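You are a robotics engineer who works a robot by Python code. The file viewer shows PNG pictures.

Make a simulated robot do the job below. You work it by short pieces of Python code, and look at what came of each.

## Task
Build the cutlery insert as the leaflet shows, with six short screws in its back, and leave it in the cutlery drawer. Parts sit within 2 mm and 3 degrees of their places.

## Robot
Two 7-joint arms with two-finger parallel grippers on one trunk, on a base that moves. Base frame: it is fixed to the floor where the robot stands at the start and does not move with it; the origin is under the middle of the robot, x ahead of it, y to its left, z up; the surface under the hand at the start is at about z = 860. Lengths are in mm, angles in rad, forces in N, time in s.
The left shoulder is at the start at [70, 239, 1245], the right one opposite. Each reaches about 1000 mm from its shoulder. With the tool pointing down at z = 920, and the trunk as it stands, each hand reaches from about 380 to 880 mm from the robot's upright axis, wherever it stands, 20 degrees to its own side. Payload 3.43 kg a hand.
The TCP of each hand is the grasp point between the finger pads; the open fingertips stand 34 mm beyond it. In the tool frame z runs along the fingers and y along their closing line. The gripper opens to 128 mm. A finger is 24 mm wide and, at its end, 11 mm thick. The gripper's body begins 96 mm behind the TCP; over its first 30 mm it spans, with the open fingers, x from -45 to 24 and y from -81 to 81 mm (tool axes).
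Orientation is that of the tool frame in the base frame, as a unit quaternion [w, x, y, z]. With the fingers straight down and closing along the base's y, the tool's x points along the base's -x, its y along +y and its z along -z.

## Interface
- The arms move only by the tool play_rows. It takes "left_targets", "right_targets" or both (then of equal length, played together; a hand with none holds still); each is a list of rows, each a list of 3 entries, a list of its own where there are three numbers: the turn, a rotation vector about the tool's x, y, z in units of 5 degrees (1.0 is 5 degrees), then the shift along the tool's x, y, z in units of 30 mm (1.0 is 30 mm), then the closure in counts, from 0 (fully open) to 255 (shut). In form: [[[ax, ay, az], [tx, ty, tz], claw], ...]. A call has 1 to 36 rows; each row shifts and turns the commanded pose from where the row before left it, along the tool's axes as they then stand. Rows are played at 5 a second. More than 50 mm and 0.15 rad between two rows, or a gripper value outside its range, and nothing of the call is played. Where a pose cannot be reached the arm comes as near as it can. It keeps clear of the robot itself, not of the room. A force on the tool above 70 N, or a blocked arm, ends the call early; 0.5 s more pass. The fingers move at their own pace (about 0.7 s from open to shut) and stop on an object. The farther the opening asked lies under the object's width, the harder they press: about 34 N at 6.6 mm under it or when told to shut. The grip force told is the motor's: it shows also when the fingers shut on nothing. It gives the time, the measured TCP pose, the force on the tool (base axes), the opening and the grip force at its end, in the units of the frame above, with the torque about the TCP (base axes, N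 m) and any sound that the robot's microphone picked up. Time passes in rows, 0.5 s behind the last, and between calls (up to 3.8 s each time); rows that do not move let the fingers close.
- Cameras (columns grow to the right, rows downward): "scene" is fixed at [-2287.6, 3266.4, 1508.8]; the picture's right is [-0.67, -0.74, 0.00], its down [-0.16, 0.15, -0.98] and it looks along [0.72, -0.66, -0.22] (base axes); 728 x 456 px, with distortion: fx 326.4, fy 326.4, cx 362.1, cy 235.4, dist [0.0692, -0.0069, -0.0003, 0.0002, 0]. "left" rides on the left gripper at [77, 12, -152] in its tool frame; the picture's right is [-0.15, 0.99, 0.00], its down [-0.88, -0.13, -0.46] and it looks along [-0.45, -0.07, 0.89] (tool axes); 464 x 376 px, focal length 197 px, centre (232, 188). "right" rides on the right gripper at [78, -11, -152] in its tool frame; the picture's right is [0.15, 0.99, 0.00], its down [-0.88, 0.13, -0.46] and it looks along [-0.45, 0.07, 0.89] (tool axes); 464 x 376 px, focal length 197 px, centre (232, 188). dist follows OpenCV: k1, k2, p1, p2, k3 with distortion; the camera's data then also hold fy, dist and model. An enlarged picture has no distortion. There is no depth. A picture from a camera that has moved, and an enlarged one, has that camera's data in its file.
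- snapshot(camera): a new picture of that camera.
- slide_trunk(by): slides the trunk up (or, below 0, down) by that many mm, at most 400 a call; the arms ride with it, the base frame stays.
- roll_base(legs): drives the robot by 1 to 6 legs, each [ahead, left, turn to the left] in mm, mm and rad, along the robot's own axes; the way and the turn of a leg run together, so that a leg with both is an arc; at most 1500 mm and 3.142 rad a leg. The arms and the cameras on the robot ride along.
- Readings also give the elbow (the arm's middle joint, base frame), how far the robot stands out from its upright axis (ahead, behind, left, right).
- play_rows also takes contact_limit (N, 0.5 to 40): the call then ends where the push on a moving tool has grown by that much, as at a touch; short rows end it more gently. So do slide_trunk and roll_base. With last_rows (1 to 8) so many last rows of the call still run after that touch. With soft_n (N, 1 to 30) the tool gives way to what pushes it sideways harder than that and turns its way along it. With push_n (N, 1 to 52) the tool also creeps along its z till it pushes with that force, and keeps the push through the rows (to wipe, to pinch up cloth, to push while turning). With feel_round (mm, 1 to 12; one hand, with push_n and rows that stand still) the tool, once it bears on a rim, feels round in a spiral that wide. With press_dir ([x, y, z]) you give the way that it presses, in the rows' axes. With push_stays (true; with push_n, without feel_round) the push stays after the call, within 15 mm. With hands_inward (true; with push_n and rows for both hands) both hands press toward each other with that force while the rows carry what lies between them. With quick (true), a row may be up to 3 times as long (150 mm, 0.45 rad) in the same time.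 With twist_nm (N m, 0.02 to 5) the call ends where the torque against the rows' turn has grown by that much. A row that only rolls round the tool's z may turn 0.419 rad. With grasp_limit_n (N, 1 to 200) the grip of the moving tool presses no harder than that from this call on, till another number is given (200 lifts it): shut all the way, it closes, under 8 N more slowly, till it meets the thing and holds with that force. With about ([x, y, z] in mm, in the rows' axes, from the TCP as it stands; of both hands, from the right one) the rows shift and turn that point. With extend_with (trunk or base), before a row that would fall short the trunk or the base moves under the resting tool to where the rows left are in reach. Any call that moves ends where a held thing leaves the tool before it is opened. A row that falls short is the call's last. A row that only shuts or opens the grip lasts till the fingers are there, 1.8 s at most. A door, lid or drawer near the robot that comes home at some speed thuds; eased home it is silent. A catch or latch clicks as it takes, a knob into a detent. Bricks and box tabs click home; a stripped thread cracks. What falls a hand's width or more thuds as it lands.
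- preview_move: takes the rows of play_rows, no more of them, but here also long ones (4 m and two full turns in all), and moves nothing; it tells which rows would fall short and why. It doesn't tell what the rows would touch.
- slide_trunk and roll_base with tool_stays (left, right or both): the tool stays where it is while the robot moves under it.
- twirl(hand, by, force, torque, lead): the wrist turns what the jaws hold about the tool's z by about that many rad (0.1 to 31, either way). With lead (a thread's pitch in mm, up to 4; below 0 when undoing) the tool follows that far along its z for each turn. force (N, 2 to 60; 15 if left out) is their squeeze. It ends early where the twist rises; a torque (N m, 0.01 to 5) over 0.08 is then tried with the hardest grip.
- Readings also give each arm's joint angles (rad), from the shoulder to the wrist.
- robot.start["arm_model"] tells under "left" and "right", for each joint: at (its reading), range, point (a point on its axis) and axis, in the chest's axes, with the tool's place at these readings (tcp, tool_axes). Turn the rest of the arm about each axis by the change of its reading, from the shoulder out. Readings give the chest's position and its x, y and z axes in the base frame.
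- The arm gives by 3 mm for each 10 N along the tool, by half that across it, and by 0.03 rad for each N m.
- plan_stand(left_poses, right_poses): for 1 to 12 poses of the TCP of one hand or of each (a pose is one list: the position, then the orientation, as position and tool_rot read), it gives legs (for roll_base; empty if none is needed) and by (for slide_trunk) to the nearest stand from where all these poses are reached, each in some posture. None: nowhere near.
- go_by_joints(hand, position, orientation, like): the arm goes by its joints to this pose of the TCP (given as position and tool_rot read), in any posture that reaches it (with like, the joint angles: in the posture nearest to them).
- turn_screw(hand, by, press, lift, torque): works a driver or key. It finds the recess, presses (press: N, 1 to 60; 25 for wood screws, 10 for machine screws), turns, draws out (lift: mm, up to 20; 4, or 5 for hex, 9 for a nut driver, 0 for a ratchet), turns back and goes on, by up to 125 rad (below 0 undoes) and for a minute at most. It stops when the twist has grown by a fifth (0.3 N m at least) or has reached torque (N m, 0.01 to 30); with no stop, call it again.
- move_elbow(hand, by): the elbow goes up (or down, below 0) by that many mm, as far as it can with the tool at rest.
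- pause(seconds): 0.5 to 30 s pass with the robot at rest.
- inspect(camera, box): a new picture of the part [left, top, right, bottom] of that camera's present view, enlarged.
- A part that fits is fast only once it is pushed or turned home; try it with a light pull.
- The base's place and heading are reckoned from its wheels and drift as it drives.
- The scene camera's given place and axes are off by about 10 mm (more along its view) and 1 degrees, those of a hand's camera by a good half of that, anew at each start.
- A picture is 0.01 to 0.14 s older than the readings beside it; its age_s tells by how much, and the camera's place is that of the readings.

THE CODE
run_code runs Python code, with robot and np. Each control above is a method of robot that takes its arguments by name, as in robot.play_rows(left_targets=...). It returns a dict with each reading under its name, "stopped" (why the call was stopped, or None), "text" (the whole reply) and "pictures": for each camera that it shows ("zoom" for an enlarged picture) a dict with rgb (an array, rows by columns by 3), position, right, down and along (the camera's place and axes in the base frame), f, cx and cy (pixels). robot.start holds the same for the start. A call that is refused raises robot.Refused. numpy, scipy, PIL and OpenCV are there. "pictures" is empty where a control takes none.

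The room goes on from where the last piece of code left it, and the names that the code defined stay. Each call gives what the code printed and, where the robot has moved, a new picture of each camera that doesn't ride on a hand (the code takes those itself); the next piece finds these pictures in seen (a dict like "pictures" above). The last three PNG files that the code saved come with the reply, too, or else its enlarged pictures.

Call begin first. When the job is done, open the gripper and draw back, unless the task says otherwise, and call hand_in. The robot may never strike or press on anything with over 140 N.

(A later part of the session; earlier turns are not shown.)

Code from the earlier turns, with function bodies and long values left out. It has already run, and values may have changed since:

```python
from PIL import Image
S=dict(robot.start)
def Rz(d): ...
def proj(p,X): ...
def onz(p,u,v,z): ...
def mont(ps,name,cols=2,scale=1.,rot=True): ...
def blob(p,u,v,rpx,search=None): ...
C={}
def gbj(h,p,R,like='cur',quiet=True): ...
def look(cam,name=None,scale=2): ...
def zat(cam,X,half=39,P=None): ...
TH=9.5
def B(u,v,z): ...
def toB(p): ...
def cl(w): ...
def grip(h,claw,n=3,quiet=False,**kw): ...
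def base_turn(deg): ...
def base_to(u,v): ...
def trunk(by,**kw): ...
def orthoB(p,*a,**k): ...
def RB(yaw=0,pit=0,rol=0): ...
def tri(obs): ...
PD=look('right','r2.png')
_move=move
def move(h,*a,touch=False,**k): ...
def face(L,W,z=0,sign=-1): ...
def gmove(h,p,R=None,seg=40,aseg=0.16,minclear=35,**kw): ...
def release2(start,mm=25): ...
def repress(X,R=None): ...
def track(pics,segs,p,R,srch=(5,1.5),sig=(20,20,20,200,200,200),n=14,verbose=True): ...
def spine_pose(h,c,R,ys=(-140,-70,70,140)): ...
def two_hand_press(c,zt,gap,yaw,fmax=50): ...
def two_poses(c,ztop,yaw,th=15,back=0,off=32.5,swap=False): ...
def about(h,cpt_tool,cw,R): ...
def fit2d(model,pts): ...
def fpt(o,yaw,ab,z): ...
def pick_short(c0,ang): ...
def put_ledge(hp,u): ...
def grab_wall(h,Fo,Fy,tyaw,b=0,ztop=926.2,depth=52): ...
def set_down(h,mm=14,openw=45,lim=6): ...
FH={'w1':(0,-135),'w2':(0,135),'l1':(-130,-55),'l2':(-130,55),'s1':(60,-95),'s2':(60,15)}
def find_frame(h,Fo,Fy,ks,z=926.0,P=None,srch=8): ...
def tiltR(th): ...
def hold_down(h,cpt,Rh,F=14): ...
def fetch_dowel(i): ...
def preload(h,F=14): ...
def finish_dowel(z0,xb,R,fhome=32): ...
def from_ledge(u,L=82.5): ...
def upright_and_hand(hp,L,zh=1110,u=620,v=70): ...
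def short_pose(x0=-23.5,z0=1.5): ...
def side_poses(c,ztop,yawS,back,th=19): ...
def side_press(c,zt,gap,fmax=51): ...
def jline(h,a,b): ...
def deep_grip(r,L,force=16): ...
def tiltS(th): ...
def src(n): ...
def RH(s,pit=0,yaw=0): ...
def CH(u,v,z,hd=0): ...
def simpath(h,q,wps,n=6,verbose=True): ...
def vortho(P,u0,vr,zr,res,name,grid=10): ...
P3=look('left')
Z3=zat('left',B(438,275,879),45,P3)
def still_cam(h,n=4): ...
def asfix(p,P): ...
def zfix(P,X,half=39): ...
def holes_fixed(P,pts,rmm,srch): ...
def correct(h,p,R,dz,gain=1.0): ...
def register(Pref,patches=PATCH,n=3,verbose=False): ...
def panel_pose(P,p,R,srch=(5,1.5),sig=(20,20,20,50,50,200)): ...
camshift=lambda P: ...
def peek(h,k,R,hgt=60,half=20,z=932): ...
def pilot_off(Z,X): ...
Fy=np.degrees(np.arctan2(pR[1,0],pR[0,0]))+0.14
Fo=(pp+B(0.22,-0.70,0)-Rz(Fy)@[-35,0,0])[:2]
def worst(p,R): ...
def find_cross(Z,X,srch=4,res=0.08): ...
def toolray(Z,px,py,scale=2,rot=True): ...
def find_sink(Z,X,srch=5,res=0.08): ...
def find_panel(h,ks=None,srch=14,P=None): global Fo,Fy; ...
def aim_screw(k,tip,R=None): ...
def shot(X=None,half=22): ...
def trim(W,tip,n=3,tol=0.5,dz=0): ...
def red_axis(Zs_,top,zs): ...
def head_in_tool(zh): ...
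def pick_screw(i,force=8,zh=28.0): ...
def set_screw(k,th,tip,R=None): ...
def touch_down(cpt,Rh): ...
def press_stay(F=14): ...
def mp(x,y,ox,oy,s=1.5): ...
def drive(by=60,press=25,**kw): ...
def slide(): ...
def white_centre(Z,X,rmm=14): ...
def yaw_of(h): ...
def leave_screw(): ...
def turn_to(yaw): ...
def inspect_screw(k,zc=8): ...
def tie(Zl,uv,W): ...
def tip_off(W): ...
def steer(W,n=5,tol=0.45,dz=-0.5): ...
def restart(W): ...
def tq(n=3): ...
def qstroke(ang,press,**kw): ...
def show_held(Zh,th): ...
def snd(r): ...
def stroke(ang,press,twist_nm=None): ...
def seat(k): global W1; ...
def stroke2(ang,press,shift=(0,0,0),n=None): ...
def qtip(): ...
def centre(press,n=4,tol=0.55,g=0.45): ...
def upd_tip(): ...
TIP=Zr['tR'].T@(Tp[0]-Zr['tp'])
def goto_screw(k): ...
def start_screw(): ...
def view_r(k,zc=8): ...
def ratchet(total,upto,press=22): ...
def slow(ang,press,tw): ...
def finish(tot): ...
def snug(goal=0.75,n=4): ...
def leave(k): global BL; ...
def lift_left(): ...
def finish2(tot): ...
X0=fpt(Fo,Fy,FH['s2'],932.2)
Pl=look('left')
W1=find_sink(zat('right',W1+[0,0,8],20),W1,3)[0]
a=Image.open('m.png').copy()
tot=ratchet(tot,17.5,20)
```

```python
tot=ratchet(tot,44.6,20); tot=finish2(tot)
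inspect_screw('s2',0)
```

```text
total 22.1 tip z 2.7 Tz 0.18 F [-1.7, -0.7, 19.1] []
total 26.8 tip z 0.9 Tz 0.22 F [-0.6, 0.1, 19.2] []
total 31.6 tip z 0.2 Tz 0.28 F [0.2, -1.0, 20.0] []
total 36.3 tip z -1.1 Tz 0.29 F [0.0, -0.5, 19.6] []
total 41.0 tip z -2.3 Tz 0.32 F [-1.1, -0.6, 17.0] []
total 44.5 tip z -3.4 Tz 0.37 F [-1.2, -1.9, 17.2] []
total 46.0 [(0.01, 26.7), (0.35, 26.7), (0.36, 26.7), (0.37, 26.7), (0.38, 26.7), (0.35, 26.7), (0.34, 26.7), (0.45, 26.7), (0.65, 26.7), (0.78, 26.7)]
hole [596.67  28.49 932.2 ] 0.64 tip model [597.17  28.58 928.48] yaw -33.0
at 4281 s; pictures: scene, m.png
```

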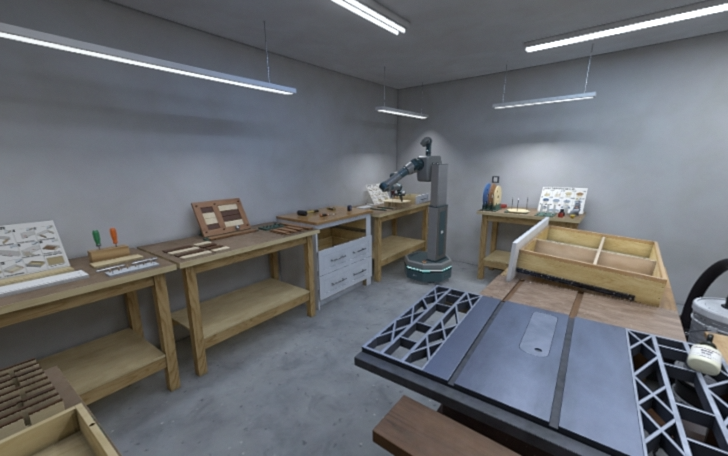

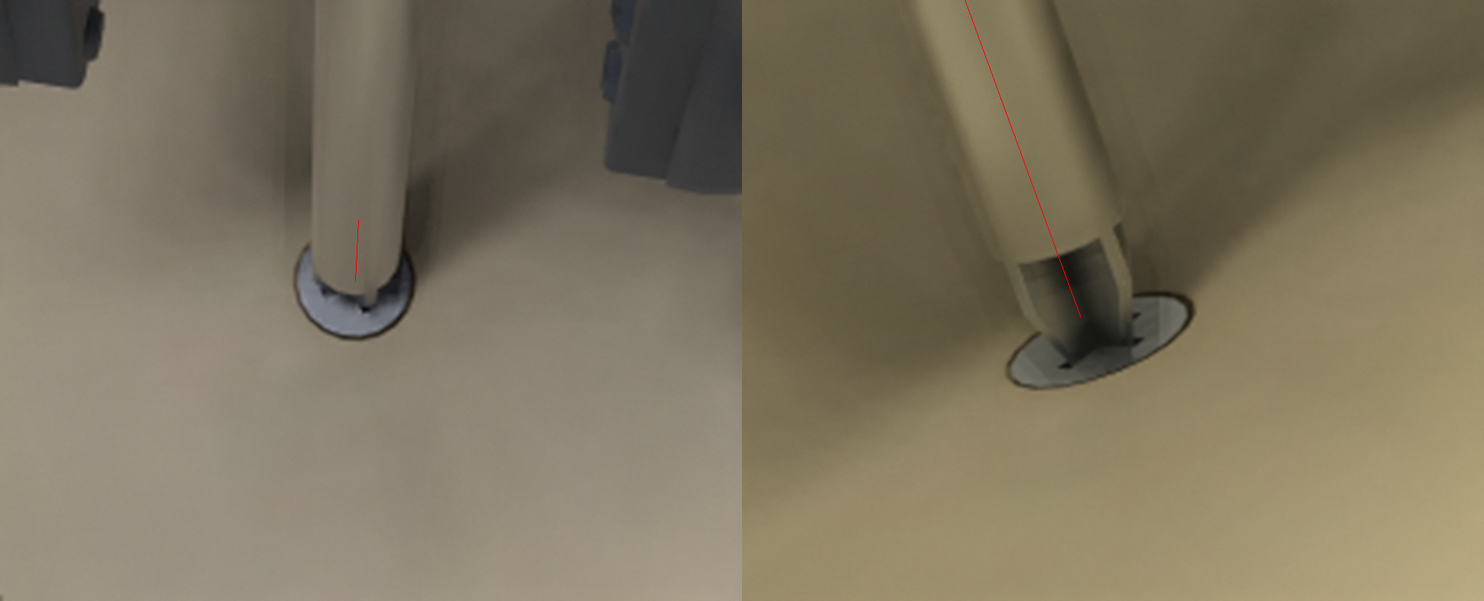

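```python
Zr=leave('s2'); move('right',d=[0,0,50],step=15)
gmove('right',B(620,-260,1180),RB(-90))
lift_left()
gmove('left',B(600,60,1010),RB(-70,-40),claw=cl(100)); move('left',hold=2)
Pl=look('left'); ims=[]
for k in FH:
    X=fpt(Fo,Fy,FH[k],932.2); Z=zat('left',X,39,Pl); (u,v),zc=proj(Z,X); r=9*Z['f']/zc
    ims.append(Image.fromarray(Z['rgb']).crop((int(u-r),int(v-r*0.7),int(u+r),int(v+r*0.7))).rotate(180).resize((460,322),Image.LANCZOS))
mont(ims,'m.png',3); mont([Pl],'l.png',1,2)
```

```text
recess 0.0 0.95 blade 5.372377050905413 w 26.7
right clear (194, 'wallR') elbow [ 439. -548. 1394.]
left clear (289, 'bench') elbow [ 446.  519. 1252.]
at 4307 s; pictures: scene, m.png, l.png
```

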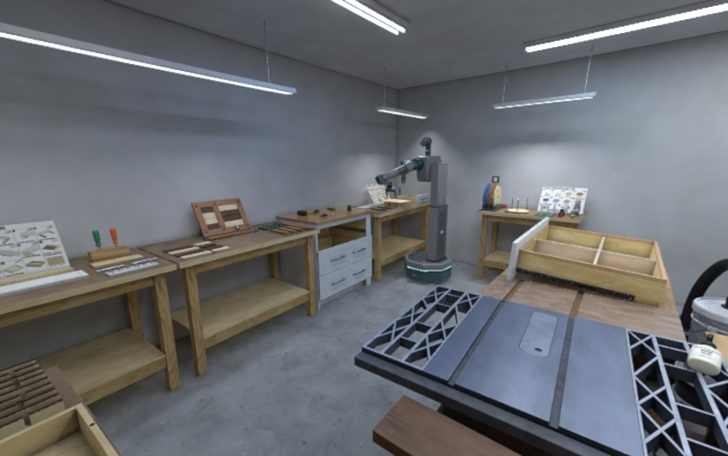

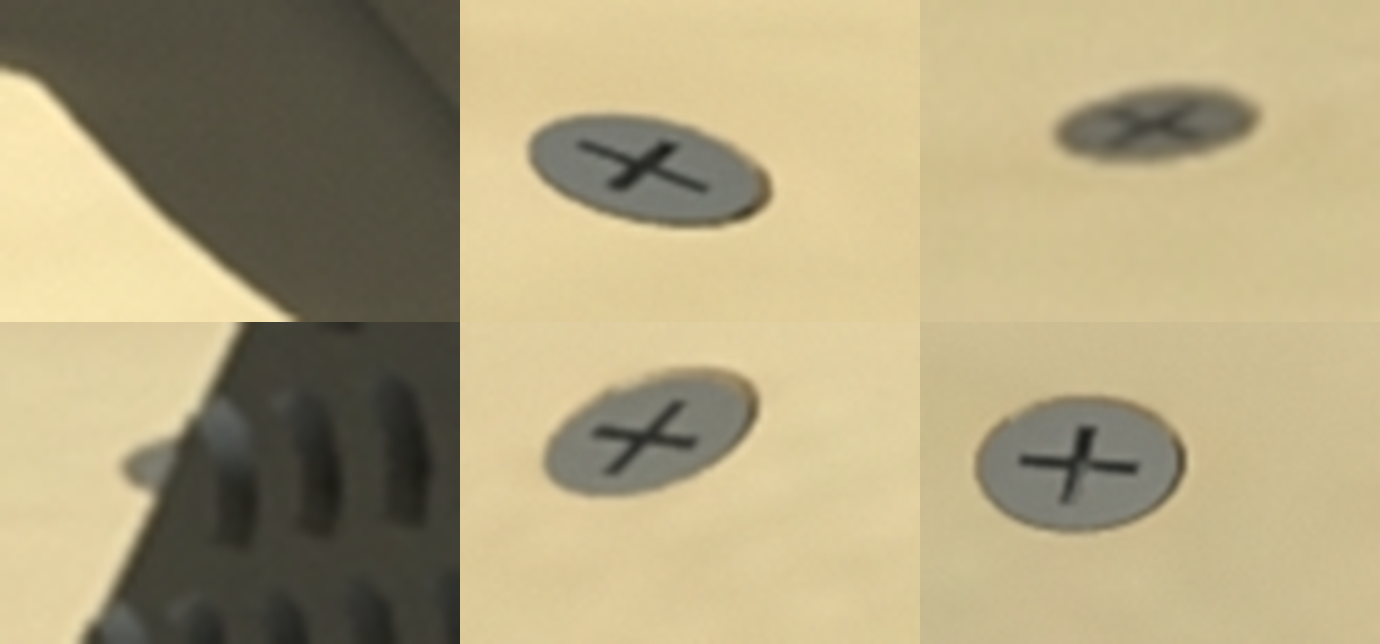

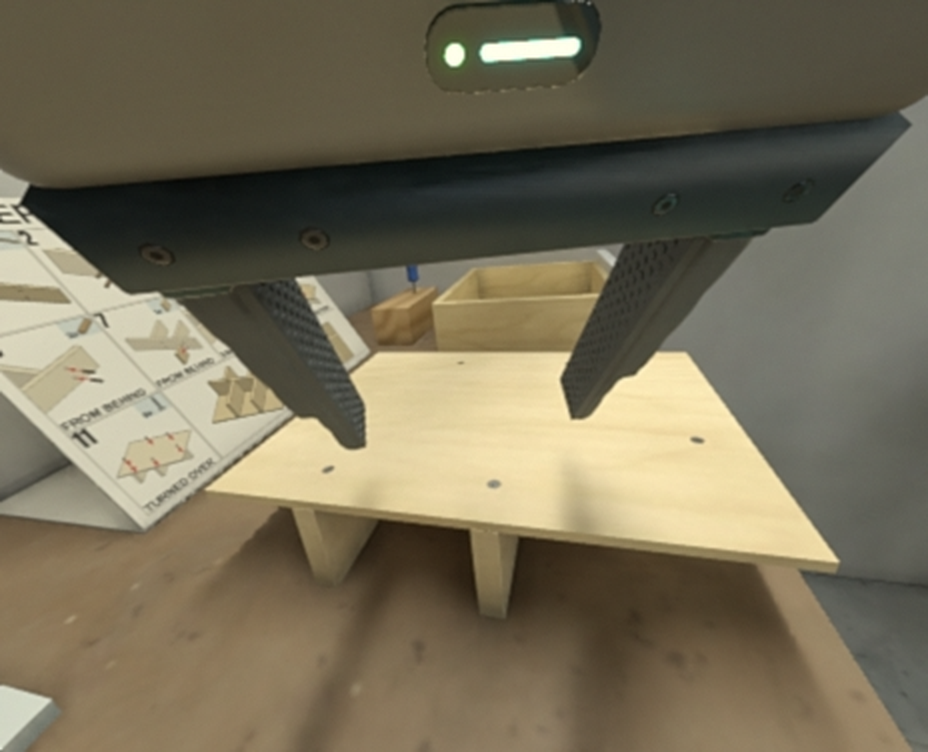

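```python
gmove('left',B(600,140,1270),RB(0)); gmove('right',B(600,-280,1290),RB(-60)); trunk(-80)
base_turn(10); base_to(120,-100)
for h in C: print(h,toB(C[h][0]).round(0),toB(S[h+'_elbow']).round(0))
gmove('right',B(800,-460,1200),RB(-30)); gmove('right',B(867,-476,1170),RB(-30)); move('right',B(867,-476,1090),step=12,hold=3,contact_limit=5)
P=look('right'); XH=B(867,-476.4,930); Z7=zat('right',XH,39,P); (u,v),zc=proj(Z7,XH); b=blob(Z7,u,v,5.2*Z7['f']/zc,12*Z7['f']/zc); XH=onz(Z7,b[0],b[1],930); print(toB(XH),Z7['tR'].T@(XH-Z7['tp']))
mont([P,Z7],'m.png',2,1.5)
```

```text
left clear (456, 'wallB') elbow [ 532.  463. 1437.]
right clear (180, 'wallR') elbow [ 428. -562. 1462.]
trunk [90.4, 5.1, 1324.0] None
base [82.6, 2.9, 0.351] [ 82. -11.   0.] stopped None out [606.0, 299.0, 590.0, 592.0]
    stops so far: 1
base [139.5, -73.0, 0.346] [126. -95.   0.] stopped None out [605.0, 299.0, 590.0, 591.0]
    stops so far: 1
right [ 690. -212. 1212.] [ 601. -532. 1380.]
left [ 576.  188. 1189.] [ 423.  480. 1356.]
right clear (104, 'wallR') elbow [ 523. -636. 1350.]
right clear (137, 'wallR') elbow [ 557. -604. 1346.]
[ 865.58437213 -477.36808866  930.        ] [  1.86670356  -2.66629057 158.71816461]
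at 4339 s; pictures: scene, m.png
```

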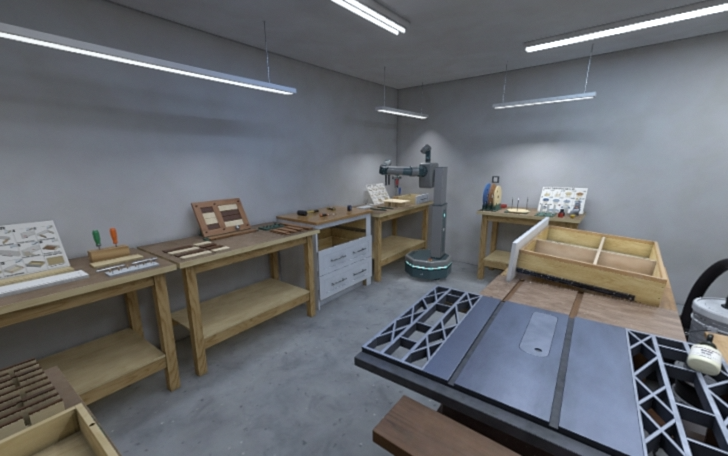

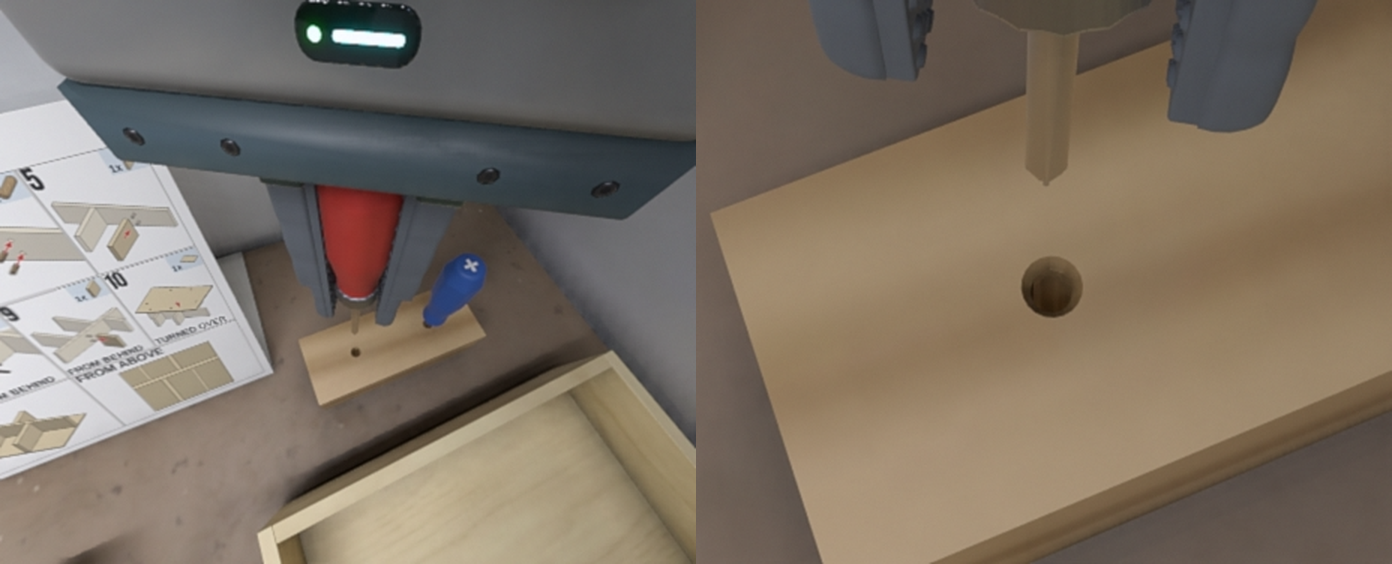

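```python
R=RB(-30)
move('right',XH+[0,0,14]-R@TIP,R,step=8,hold=3,contact_limit=4)
for i in range(4):
    P=look('right'); Z7=zat('right',XH,25,P); (u,v),zc=proj(Z7,XH); b=blob(Z7,u,v,5.2*Z7['f']/zc,5*Z7['f']/zc)
    Xh_=XH if b is None else onz(Z7,b[0],b[1],930); Xh_=Xh_ if np.linalg.norm(Xh_-XH)<2 else XH
    d=Xh_-(P['tp']+P['tR']@TIP); d[2]=0; print(toB(d).round(2))
    if np.linalg.norm(d)<0.8: break
    move('right',d=d*0.7,hold=2)
_move('right',[*C['right'][0][:2],970.5],step=3,contact_limit=5,hold=2,quiet=False)
Pa=look('right'); mont([Pa],'m.png',1,1.5)
```

```text
[-2.39  1.9   0.  ]
[-0.34  0.83  0.  ]
[0.25 0.38 0.  ]
[right t=4349] p=[933.3, -327.5, 969.2] err=[ 1.1 -1.  -1.3] [ 2. -2.  2.] F=[0.06, -0.1, -0.9] T=[0.0, 0.0, 0.01] w=26.7 g=34.0
    stops so far: 1
at 4349 s; pictures: scene, m.png
```

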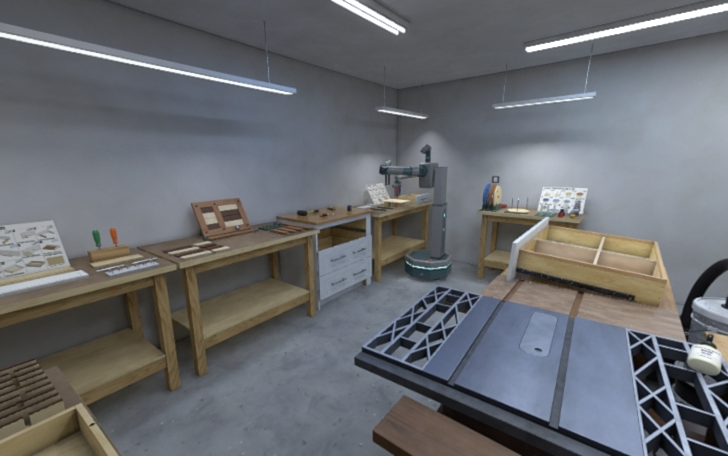

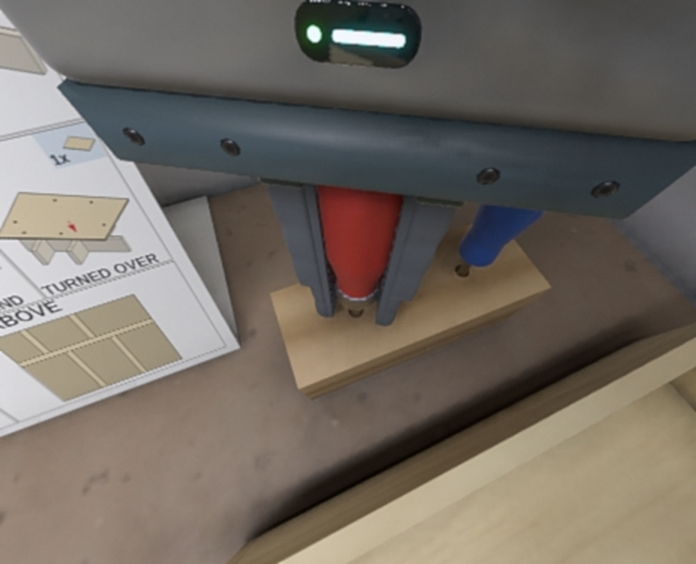

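```python
grip('right',cl(30),n=3); grip('right',cl(50),n=3,quiet=True)
move('right',d=[0,0,135],step=6,contact_limit=3,quiet=False)
Pa=look('right')
gmove('right',B(800,-480,1200),RB(-15),claw=0)
gmove('right',B(660,-530,1200),RB(0)); move('right',hold=3)
PD=look('right'); mont([Pa,PD],'m.png',2,1.5)
orthoB(PD,955,[420,800],[-780,-320],0.4,'o.png',50)
```

```text
[right t=4350] p=[933.3, -328.0, 968.8] err=[ 1.1 -1.5 -1.7] [ 2. -2.  2.] F=[0.16, -0.05, -0.52] T=[-0.01, -0.02, 0.01] w=29.6 g=0.0
    stops so far: 1
[right t=4357] p=[934.4, -326.9, 1106.1] err=[ 2.2 -0.4  0.6] [2. 2. 4.] F=[0.1, 0.4, -0.2] T=[-0.01, -0.02, 0.01] w=50.6 g=0.1
    stops so far: 1
right clear (97, 'wallR') elbow [ 512. -644. 1352.]
right elbow [ 387. -717. 1338.] [1.637, 1.454, -1.323, 1.96, -1.442, 1.85, -2.436]
Traceback (most recent call last):
  File "code222", line 5, in <module>
    gmove('right',B(660,-530,1200),RB(0)); move('right',hold=3)
    ~~~~~^^^^^^^^^^^^^^^^^^^^^^^^^^^^^^^^
  File "code61", line 24, in gmove
    if c[0]<minclear and c[0]<c0[0]-2: el(h); raise Stop('clearance %s'%(c,))
                                              ^^^^^^^^^^^^^^^^^^^^^^^^^^^^^^^
Stop: clearance (23, 'wallR')
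at 4363 s; pictures: scene
```

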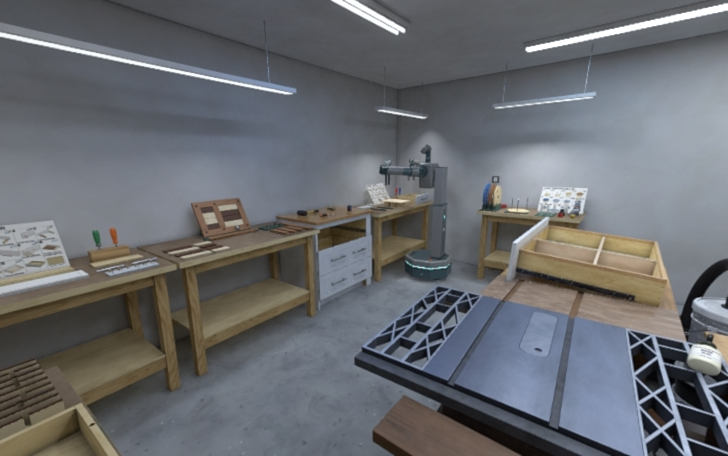

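```python
move('right',hold=3); print(toB(C['right'][0]))
PD=look('right'); mont([Pa,PD],'m.png',2,1.5)
orthoB(PD,955,[420,800],[-780,-320],0.4,'o.png',50)
```

```text
[ 660. -530. 1200.]
at 4364 s; pictures: scene, m.png, o.png
```

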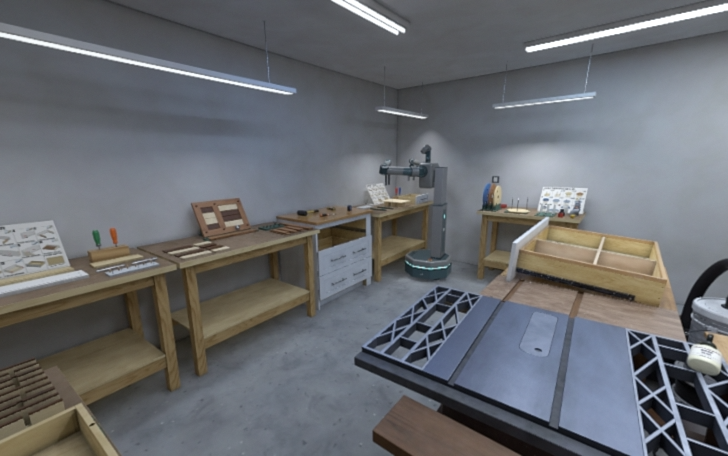

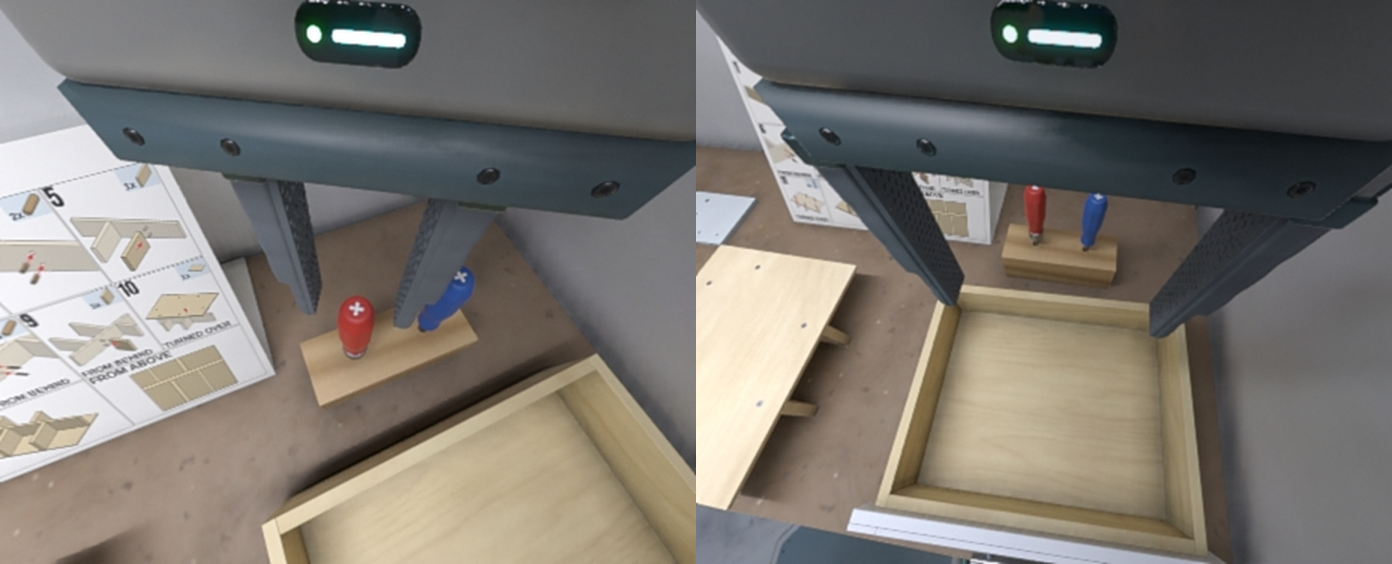

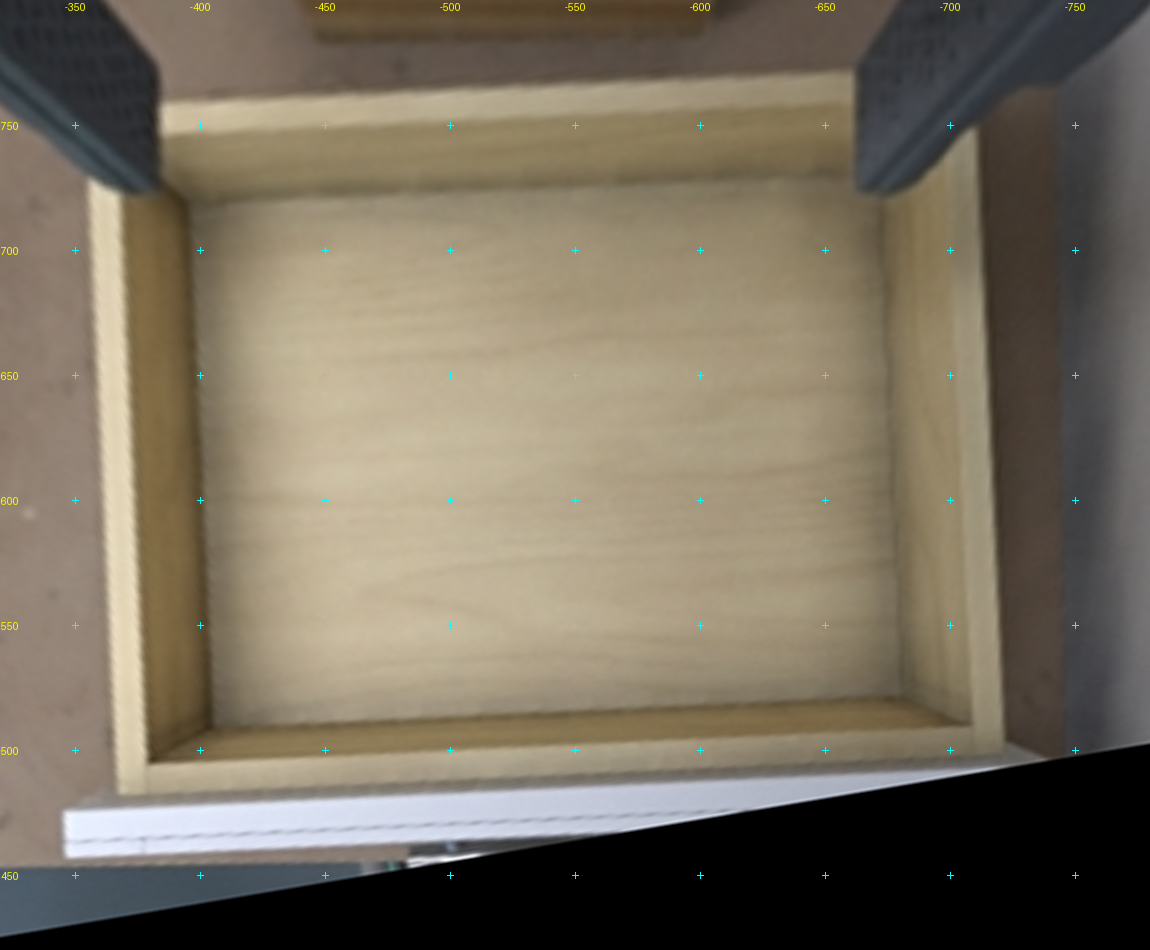

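```python
def corner_zooms(P,z=950):
    cs={'FL':(494,-378),'FR':(509,-710),'BL':(748,-366),'BR':(763,-700)}
    return {k:zat(P['cam'],B(u,v,z),30,P) for k,(u,v) in cs.items()}
DZ=[corner_zooms(PD)]; DP=[PD]
for p,R in [(B(720,-430,1230),RB(-20,8)),(B(600,-330,1130),RB(-50,-20))]:
    gmove('right',p,R); move('right',hold=3); P=look('right'); DP.append(P); DZ.append(corner_zooms(P))
mont([z for d in DZ for z in d.values()],'m.png',4,0.8); mont(DP[1:],'l.png',2,1.5)
```

```text
right clear (89, 'wallR') elbow [ 501. -652. 1362.]
right clear (132, 'wallR') elbow [ 549. -609. 1356.]
at 4375 s; pictures: scene, m.png, l.png
```

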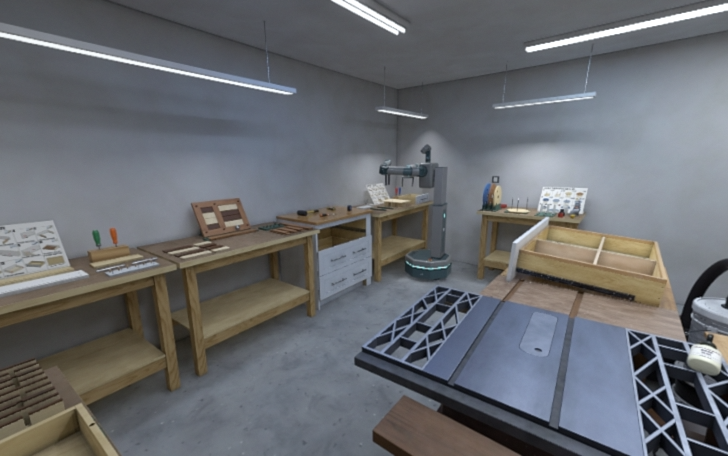

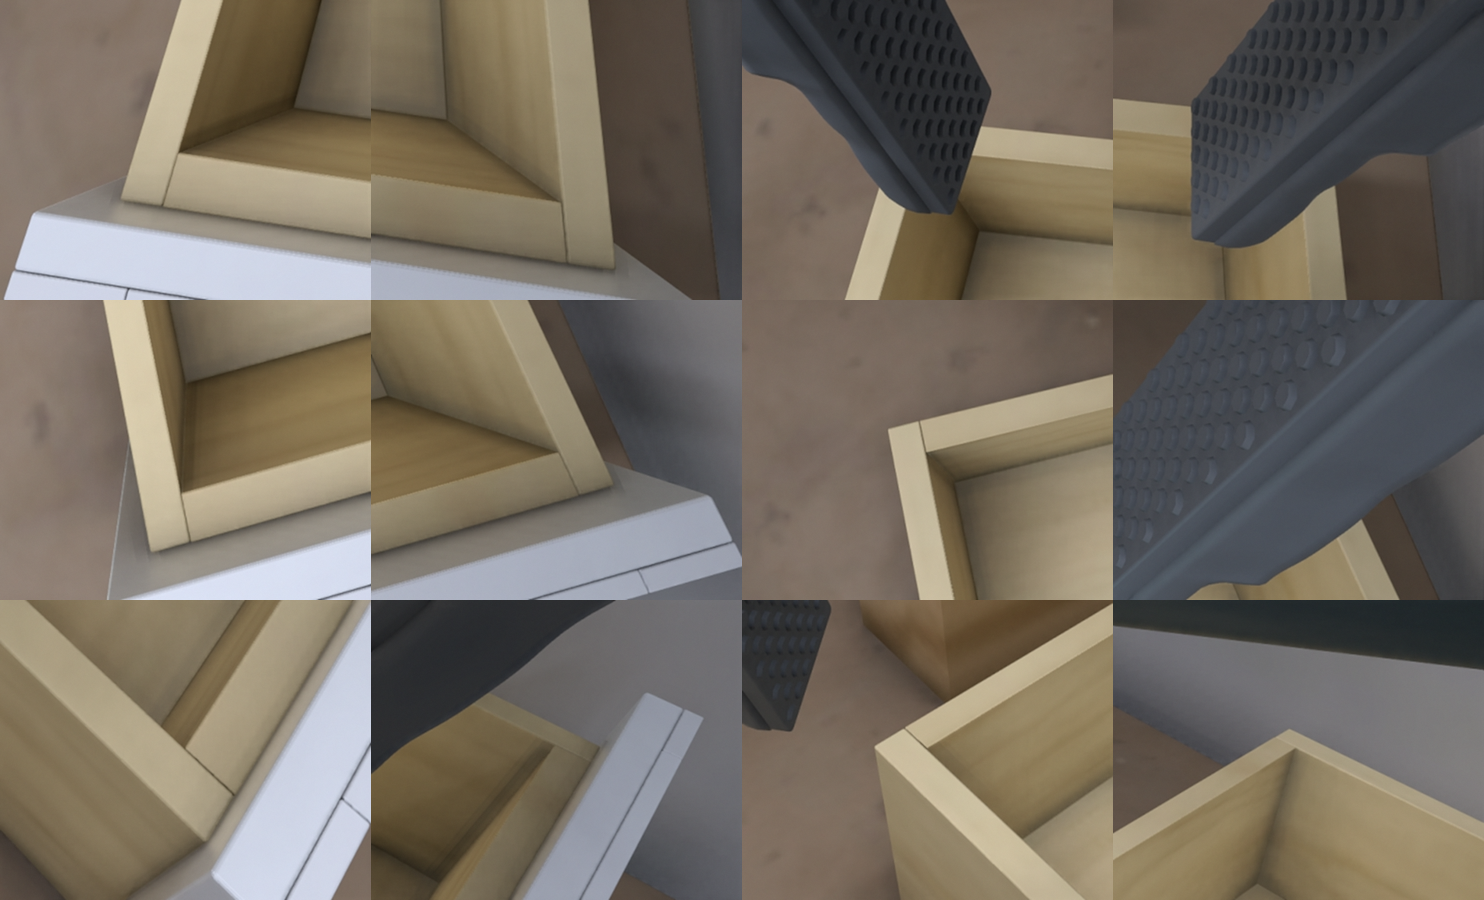

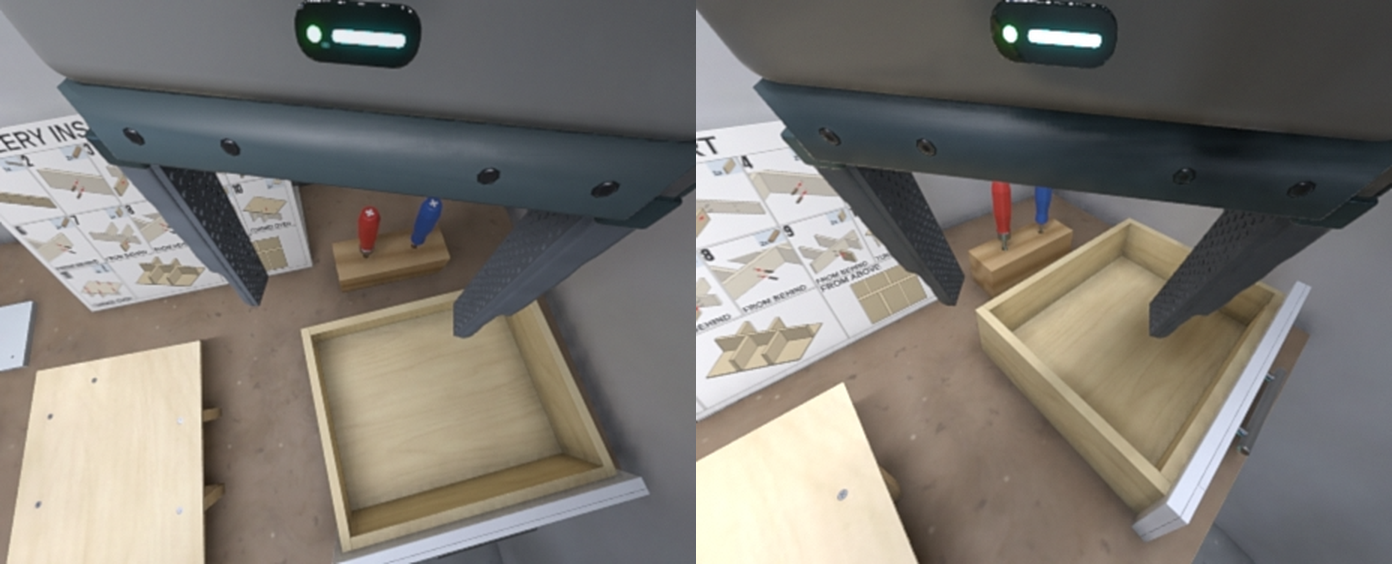

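```python
cols=['FL','FR','BL','BR']
def ob(i,k,x,y): return (DZ[i][k],mp(x,y,371*cols.index(k),300*i,0.8))
res_={}
for nm,o in {'FL':[ob(0,'FL',179,153),ob(1,'FL',182,492),ob(2,'FL',186,748)],'FR':[ob(0,'FR',561,202),ob(1,'FR',558,451),ob(2,'FR',554,745)],'BL':[ob(1,'BL',926,453),ob(2,'BL',928,748)],
   'FLfloor':[ob(0,'FL',294,108),ob(1,'FL',186,383)],'FRfloor':[ob(0,'FR',446,118),ob(1,'FR',387,395)],'BLfloor':[ob(0,'BL',978,231),ob(1,'BL',956,483)],'BLout':[ob(1,'BL',888,430),ob(2,'BL',875,747)],'facade':[ob(0,'FL',33,213),ob(2,'FL',213,874)]}.items():
    X,e=tri(o); res_[nm]=X; print(nm,toB(X).round(1),e)
print(np.linalg.norm(res_['FL']-res_['FR']),np.linalg.norm(res_['FL']-res_['BL']))
zt=np.mean([res_[k][2] for k in('FL','FR','BL')]); print(zt,toB(onz(*[ob(2,'BR',1296,749)[0],*ob(2,'BR',1296,749)[1]],zt)).round(1))
```

```text
FL [ 494.2 -377.3  952.1] [0.55 0.43 0.2 ]
FR [ 509.9 -709.6  951.9] [0.78 0.62 0.87]
BL [ 746.7 -365.5  952.7] [0.06 0.06]
FLfloor [ 493.4 -376.5  869.9] [0.21 0.21]
FRfloor [ 508.9 -710.4  869.4] [0.44 0.44]
BLfloor [ 745.5 -366.6  877.1] [0.22 0.22]
BLout [ 757.8 -353.   952.3] [0.17 0.17]
facade [ 480.7 -354.1  972.4] [0.34 0.34]
332.623678760836 252.7362821047064
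952.213164784946 [ 762.5 -696.5  952.2]
at 4375 s; pictures: none, as the robot has not moved
```

```python
DRW={k:v.copy() for k,v in res_.items()}
gmove('right',B(640,-250,1220),RB(-10)); 
base_to(-150,-50); base_turn(8); trunk(1245-S['chest position'][2])
for h in C: print(h,toB(C[h][0]).round(0),toB(S[h+'_elbow']).round(0))
gmove('right',B(625,-75,1125),RB(0)); move('right',hold=3)
P=look('right','r.png')
def panel_track(P,p,R,srch=(12,4,1.5),sig=(20,20,3,5,5,200)):
    pts=[(125,-165),(-125,-165),(125,150),(-125,130),(125,20),(-125,20),(0,-165),(60,165)]
    return track([zat(P['cam'],p+R@[a,b,0],45,P) for a,b in pts],face(250,330),p,R,srch=srch,sig=sig,n=40)
pp,pR=panel_track(P,fpt(Fo,Fy,(-35,0),932.2),Rz(Fy)); Fy=np.degrees(np.arctan2(pR[1,0],pR[0,0])); Fo=(pp-Rz(Fy)@[-35,0,0])[:2]; print(toB(pp).round(1),Fy-TH)
orthoB(P,860,[390,470],[-250,150],0.4,'o.png',20)
```

```text
right clear (164, 'wallR') elbow [ 570. -579. 1385.]
base [-142.7, -72.2, 0.351] [-153.  -48.    0.] stopped None out [546.0, 299.0, 588.0, 630.0]
    stops so far: 1
base [-144.2, -75.3, 0.307] [-155.  -50.    0.] stopped None out [545.0, 299.0, 590.0, 629.0]
    stops so far: 1
trunk [-140.5, -73.2, 1245.0] None
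right [ 356. -230. 1140.] [ 271. -553. 1310.]
left [ 313.  214. 1110.] [ 171.  515. 1274.]
right clear (271, 'drawer') elbow [ 372. -295. 1304.]
 track shift [ 2.69 -0.48  0.04] turn deg [-0.02 -0.03 -0.54] inl [33, 34, 32, 63] of 166 mad 0.01
[610.7 -64.3 932.2] 89.6079317574045
at 4395 s; pictures: scene, r.png, o.png
```

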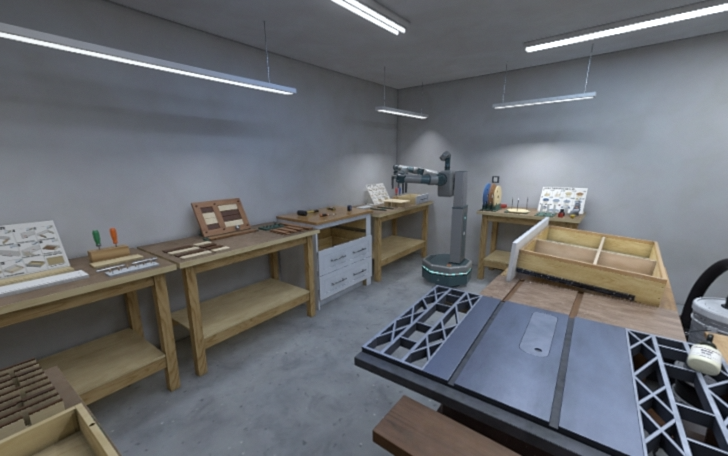

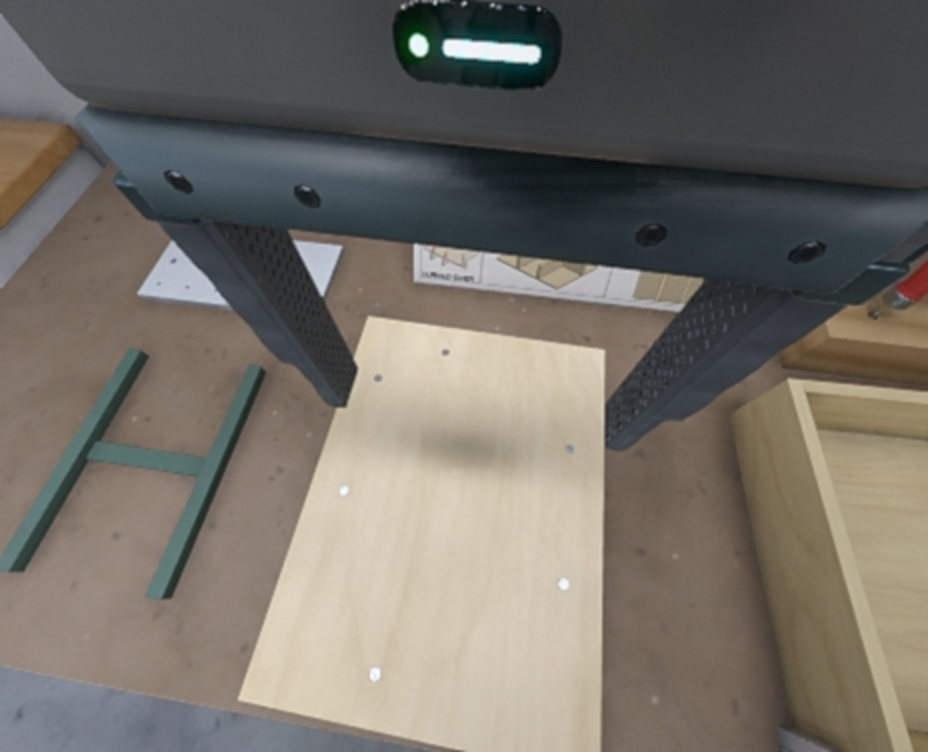

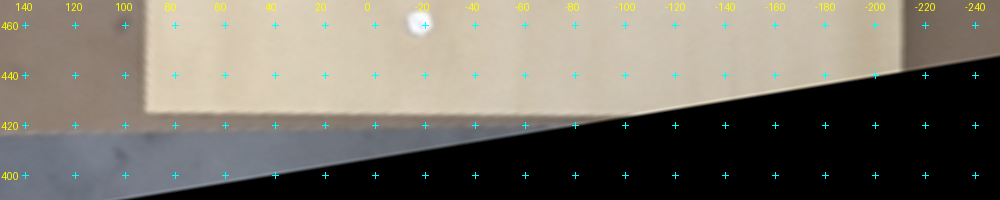

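```python
gmove('right',B(520,-340,1150),RB(0))
grip('left',cl(16),n=4,quiet=True,grasp_limit_n=200)
YF=Fy-TH-90; Rh=RH(-90,0,YF); uh=Rh[:,2]
EDGE=fpt(Fo,Fy,(-29,165),929.2)
gbj('left',EDGE-uh*75+[0,0,60],Rh,like=[0.45,0.1,-1.15,2.2,-0.85,-1.35,2.7]); print(S['left_joint angles'],toB(S['left_elbow']).round(0))
gmove('left',EDGE-uh*60,Rh); move('left',EDGE-uh*42,step=4,contact_limit=3,hold=3,quiet=False)
P3=look('left'); Z3=zat('left',EDGE+B(0,-10,0),45,P3); print(toB(P3['tp']),(Rz(-TH)@P3['tR']).round(3))
b=toB(EDGE); vortho(Z3,b[0]-7,[b[1]-50,b[1]+35],[900,955],0.08,'o2.png',10)
```

```text
right clear (186, 'wallR') elbow [ 270. -554. 1301.]
Traceback (most recent call last):
  File "code227", line 5, in <module>
    gbj('left',EDGE-uh*75+[0,0,60],Rh,like=[0.45,0.1,-1.15,2.2,-0.85,-1.35,2.7]); print(S['left_joint angles'],toB(S['left_elbow']).round(0))
    ~~~^^^^^^^^^^^^^^^^^^^^^^^^^^^^^^^^^^^^^^^^^^^^^^^^^^^^^^^^^^^^^^^^^^^^^^^^^
  File "code13", line 8, in gbj
    r=upd(robot.go_by_joints(hand=h,position=[float(x) for x in p],orientation=R2q(R),**kw))
          ~~~~~~~~~~~~~~~~~~^^^^^^^^^^^^^^^^^^^^^^^^^^^^^^^^^^^^^^^^^^^^^^^^^^^^^^^^^^^^^^^
Refused: it found no way there; nothing moved
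at 4407 s; pictures: scene
```

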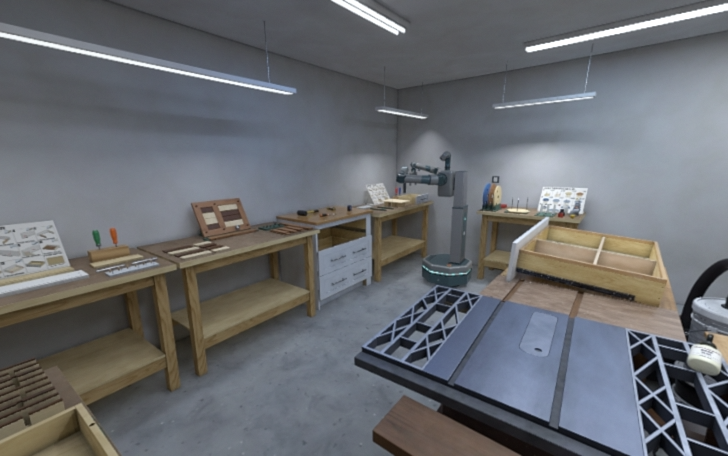

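```python
gmove('left',B(420,150,1150),RB(0))
try:
    gbj('left',B(370,0,1080),RH(-80,0),like=[0.389,0.11,-1.089,2.402,-0.827,-1.438,2.129])
except robot.Refused as e:
    print(e); gbj('left',B(400,150,1080),RH(0,0),like=[0.5,0.6,-1.2,2.3,-0.85,-1.4,1.3]); gmove('left',B(370,0,1080),RH(-80,0))
print(S['left_joint angles'],toB(S['left_elbow']).round(0))
gmove('left',EDGE-uh*65+[0,0,30],Rh); move('left',EDGE-uh*60,step=8); move('left',EDGE-uh*42,step=4,contact_limit=3,hold=3,quiet=False); print(S['left_joint angles'])
P3=look('left'); Z3=zat('left',EDGE+B(0,-10,0),45,P3); print(toB(P3['tp']),(Rz(-TH)@P3['tR']).round(3))
b=toB(EDGE); vortho(Z3,b[0]-7,[b[1]-50,b[1]+35],[900,955],0.08,'o2.png',10)
```

```text
left clear (427, 'bench') elbow [ 233.  429. 1329.]
[1.103, 0.237, -1.742, 2.375, -0.585, -1.998, 2.812] [ 244.  317. 1053.]
left clear (237, 'bench') elbow [ 96. 269. 879.]
[left t=4426] p=[406.3, 9.4, 929.7] err=[-1.3 -1.1  0.5] [2. 0. 1.] F=[0.29, 0.13, -0.01] T=[-0.01, -0.03, -0.01] w=15.4 g=0.0
    stops so far: 1
[0.391, 0.147, -1.271, 1.937, -1.031, -1.264, 2.81]
[403.27859786 -57.89386526 930.53430869] [[-0.005  0.001  1.   ]
 [-1.     0.001 -0.005]
 [-0.001 -1.     0.001]]
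at 4426 s; pictures: scene, o2.png
```

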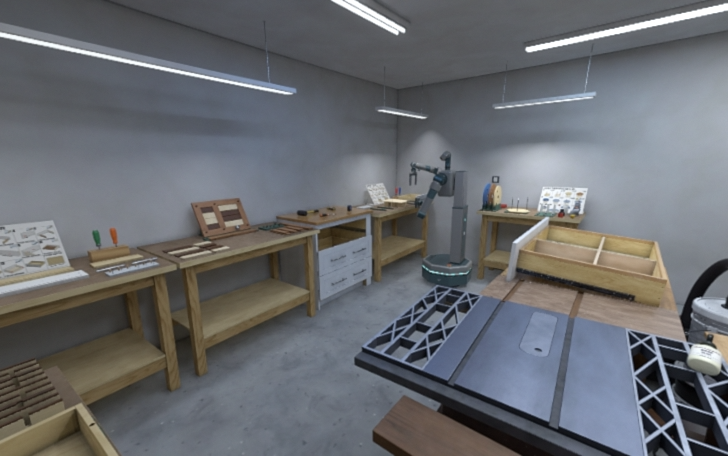

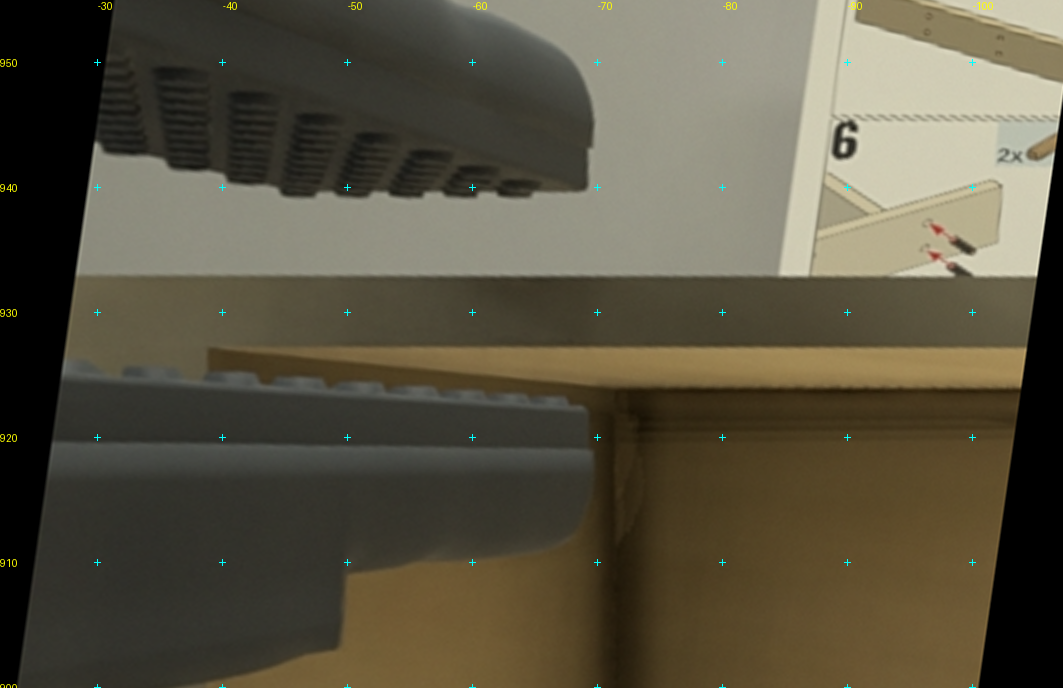

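```python
move('left',EDGE+uh*56+[0,0,-0.5],step=5,contact_limit=3,hold=2,quiet=False)
grip('left',255,n=6)
move('left',d=[0,0,15],step=2,hold=3,quiet=False)
move('left',d=[0,0,15],step=3,hold=5,quiet=False)
P4=look('left');Pr=look('right');mont([P4,Pr],'m.png',2,1.5)
```

```text
[left t=4430] p=[503.8, 26.2, 931.5] err=[-0.6  0.1  2.8] [2. 0. 1.] F=[0.3, -0.31, -0.37] T=[0.0, 0.0, 0.01] w=15.4 g=0.1
    stops so far: 1
[left t=4432] p=[503.7, 27.0, 929.6] err=[-0.7  0.9  0.9] [ 2.  6. -1.] F=[-0.55, -0.31, -0.14] T=[0.07, 0.09, -0.02] w=5.8 g=34.7
    stops so far: 1
[left t=4435] p=[506.4, 26.1, 945.2] err=[2.  0.  1.5] [-1.  8. -1.] F=[0.03, -0.03, -8.22] T=[-0.15, 0.96, 0.01] w=5.8 g=34.2
    stops so far: 1
[left t=4438] p=[504.3, 25.8, 960.1] err=[-0.1 -0.3  1.4] [-2.  4. -3.] F=[0.22, -0.3, -8.61] T=[-0.19, 0.95, -0.01] w=5.8 g=34.3
    stops so far: 1
at 4438 s; pictures: scene, m.png
```

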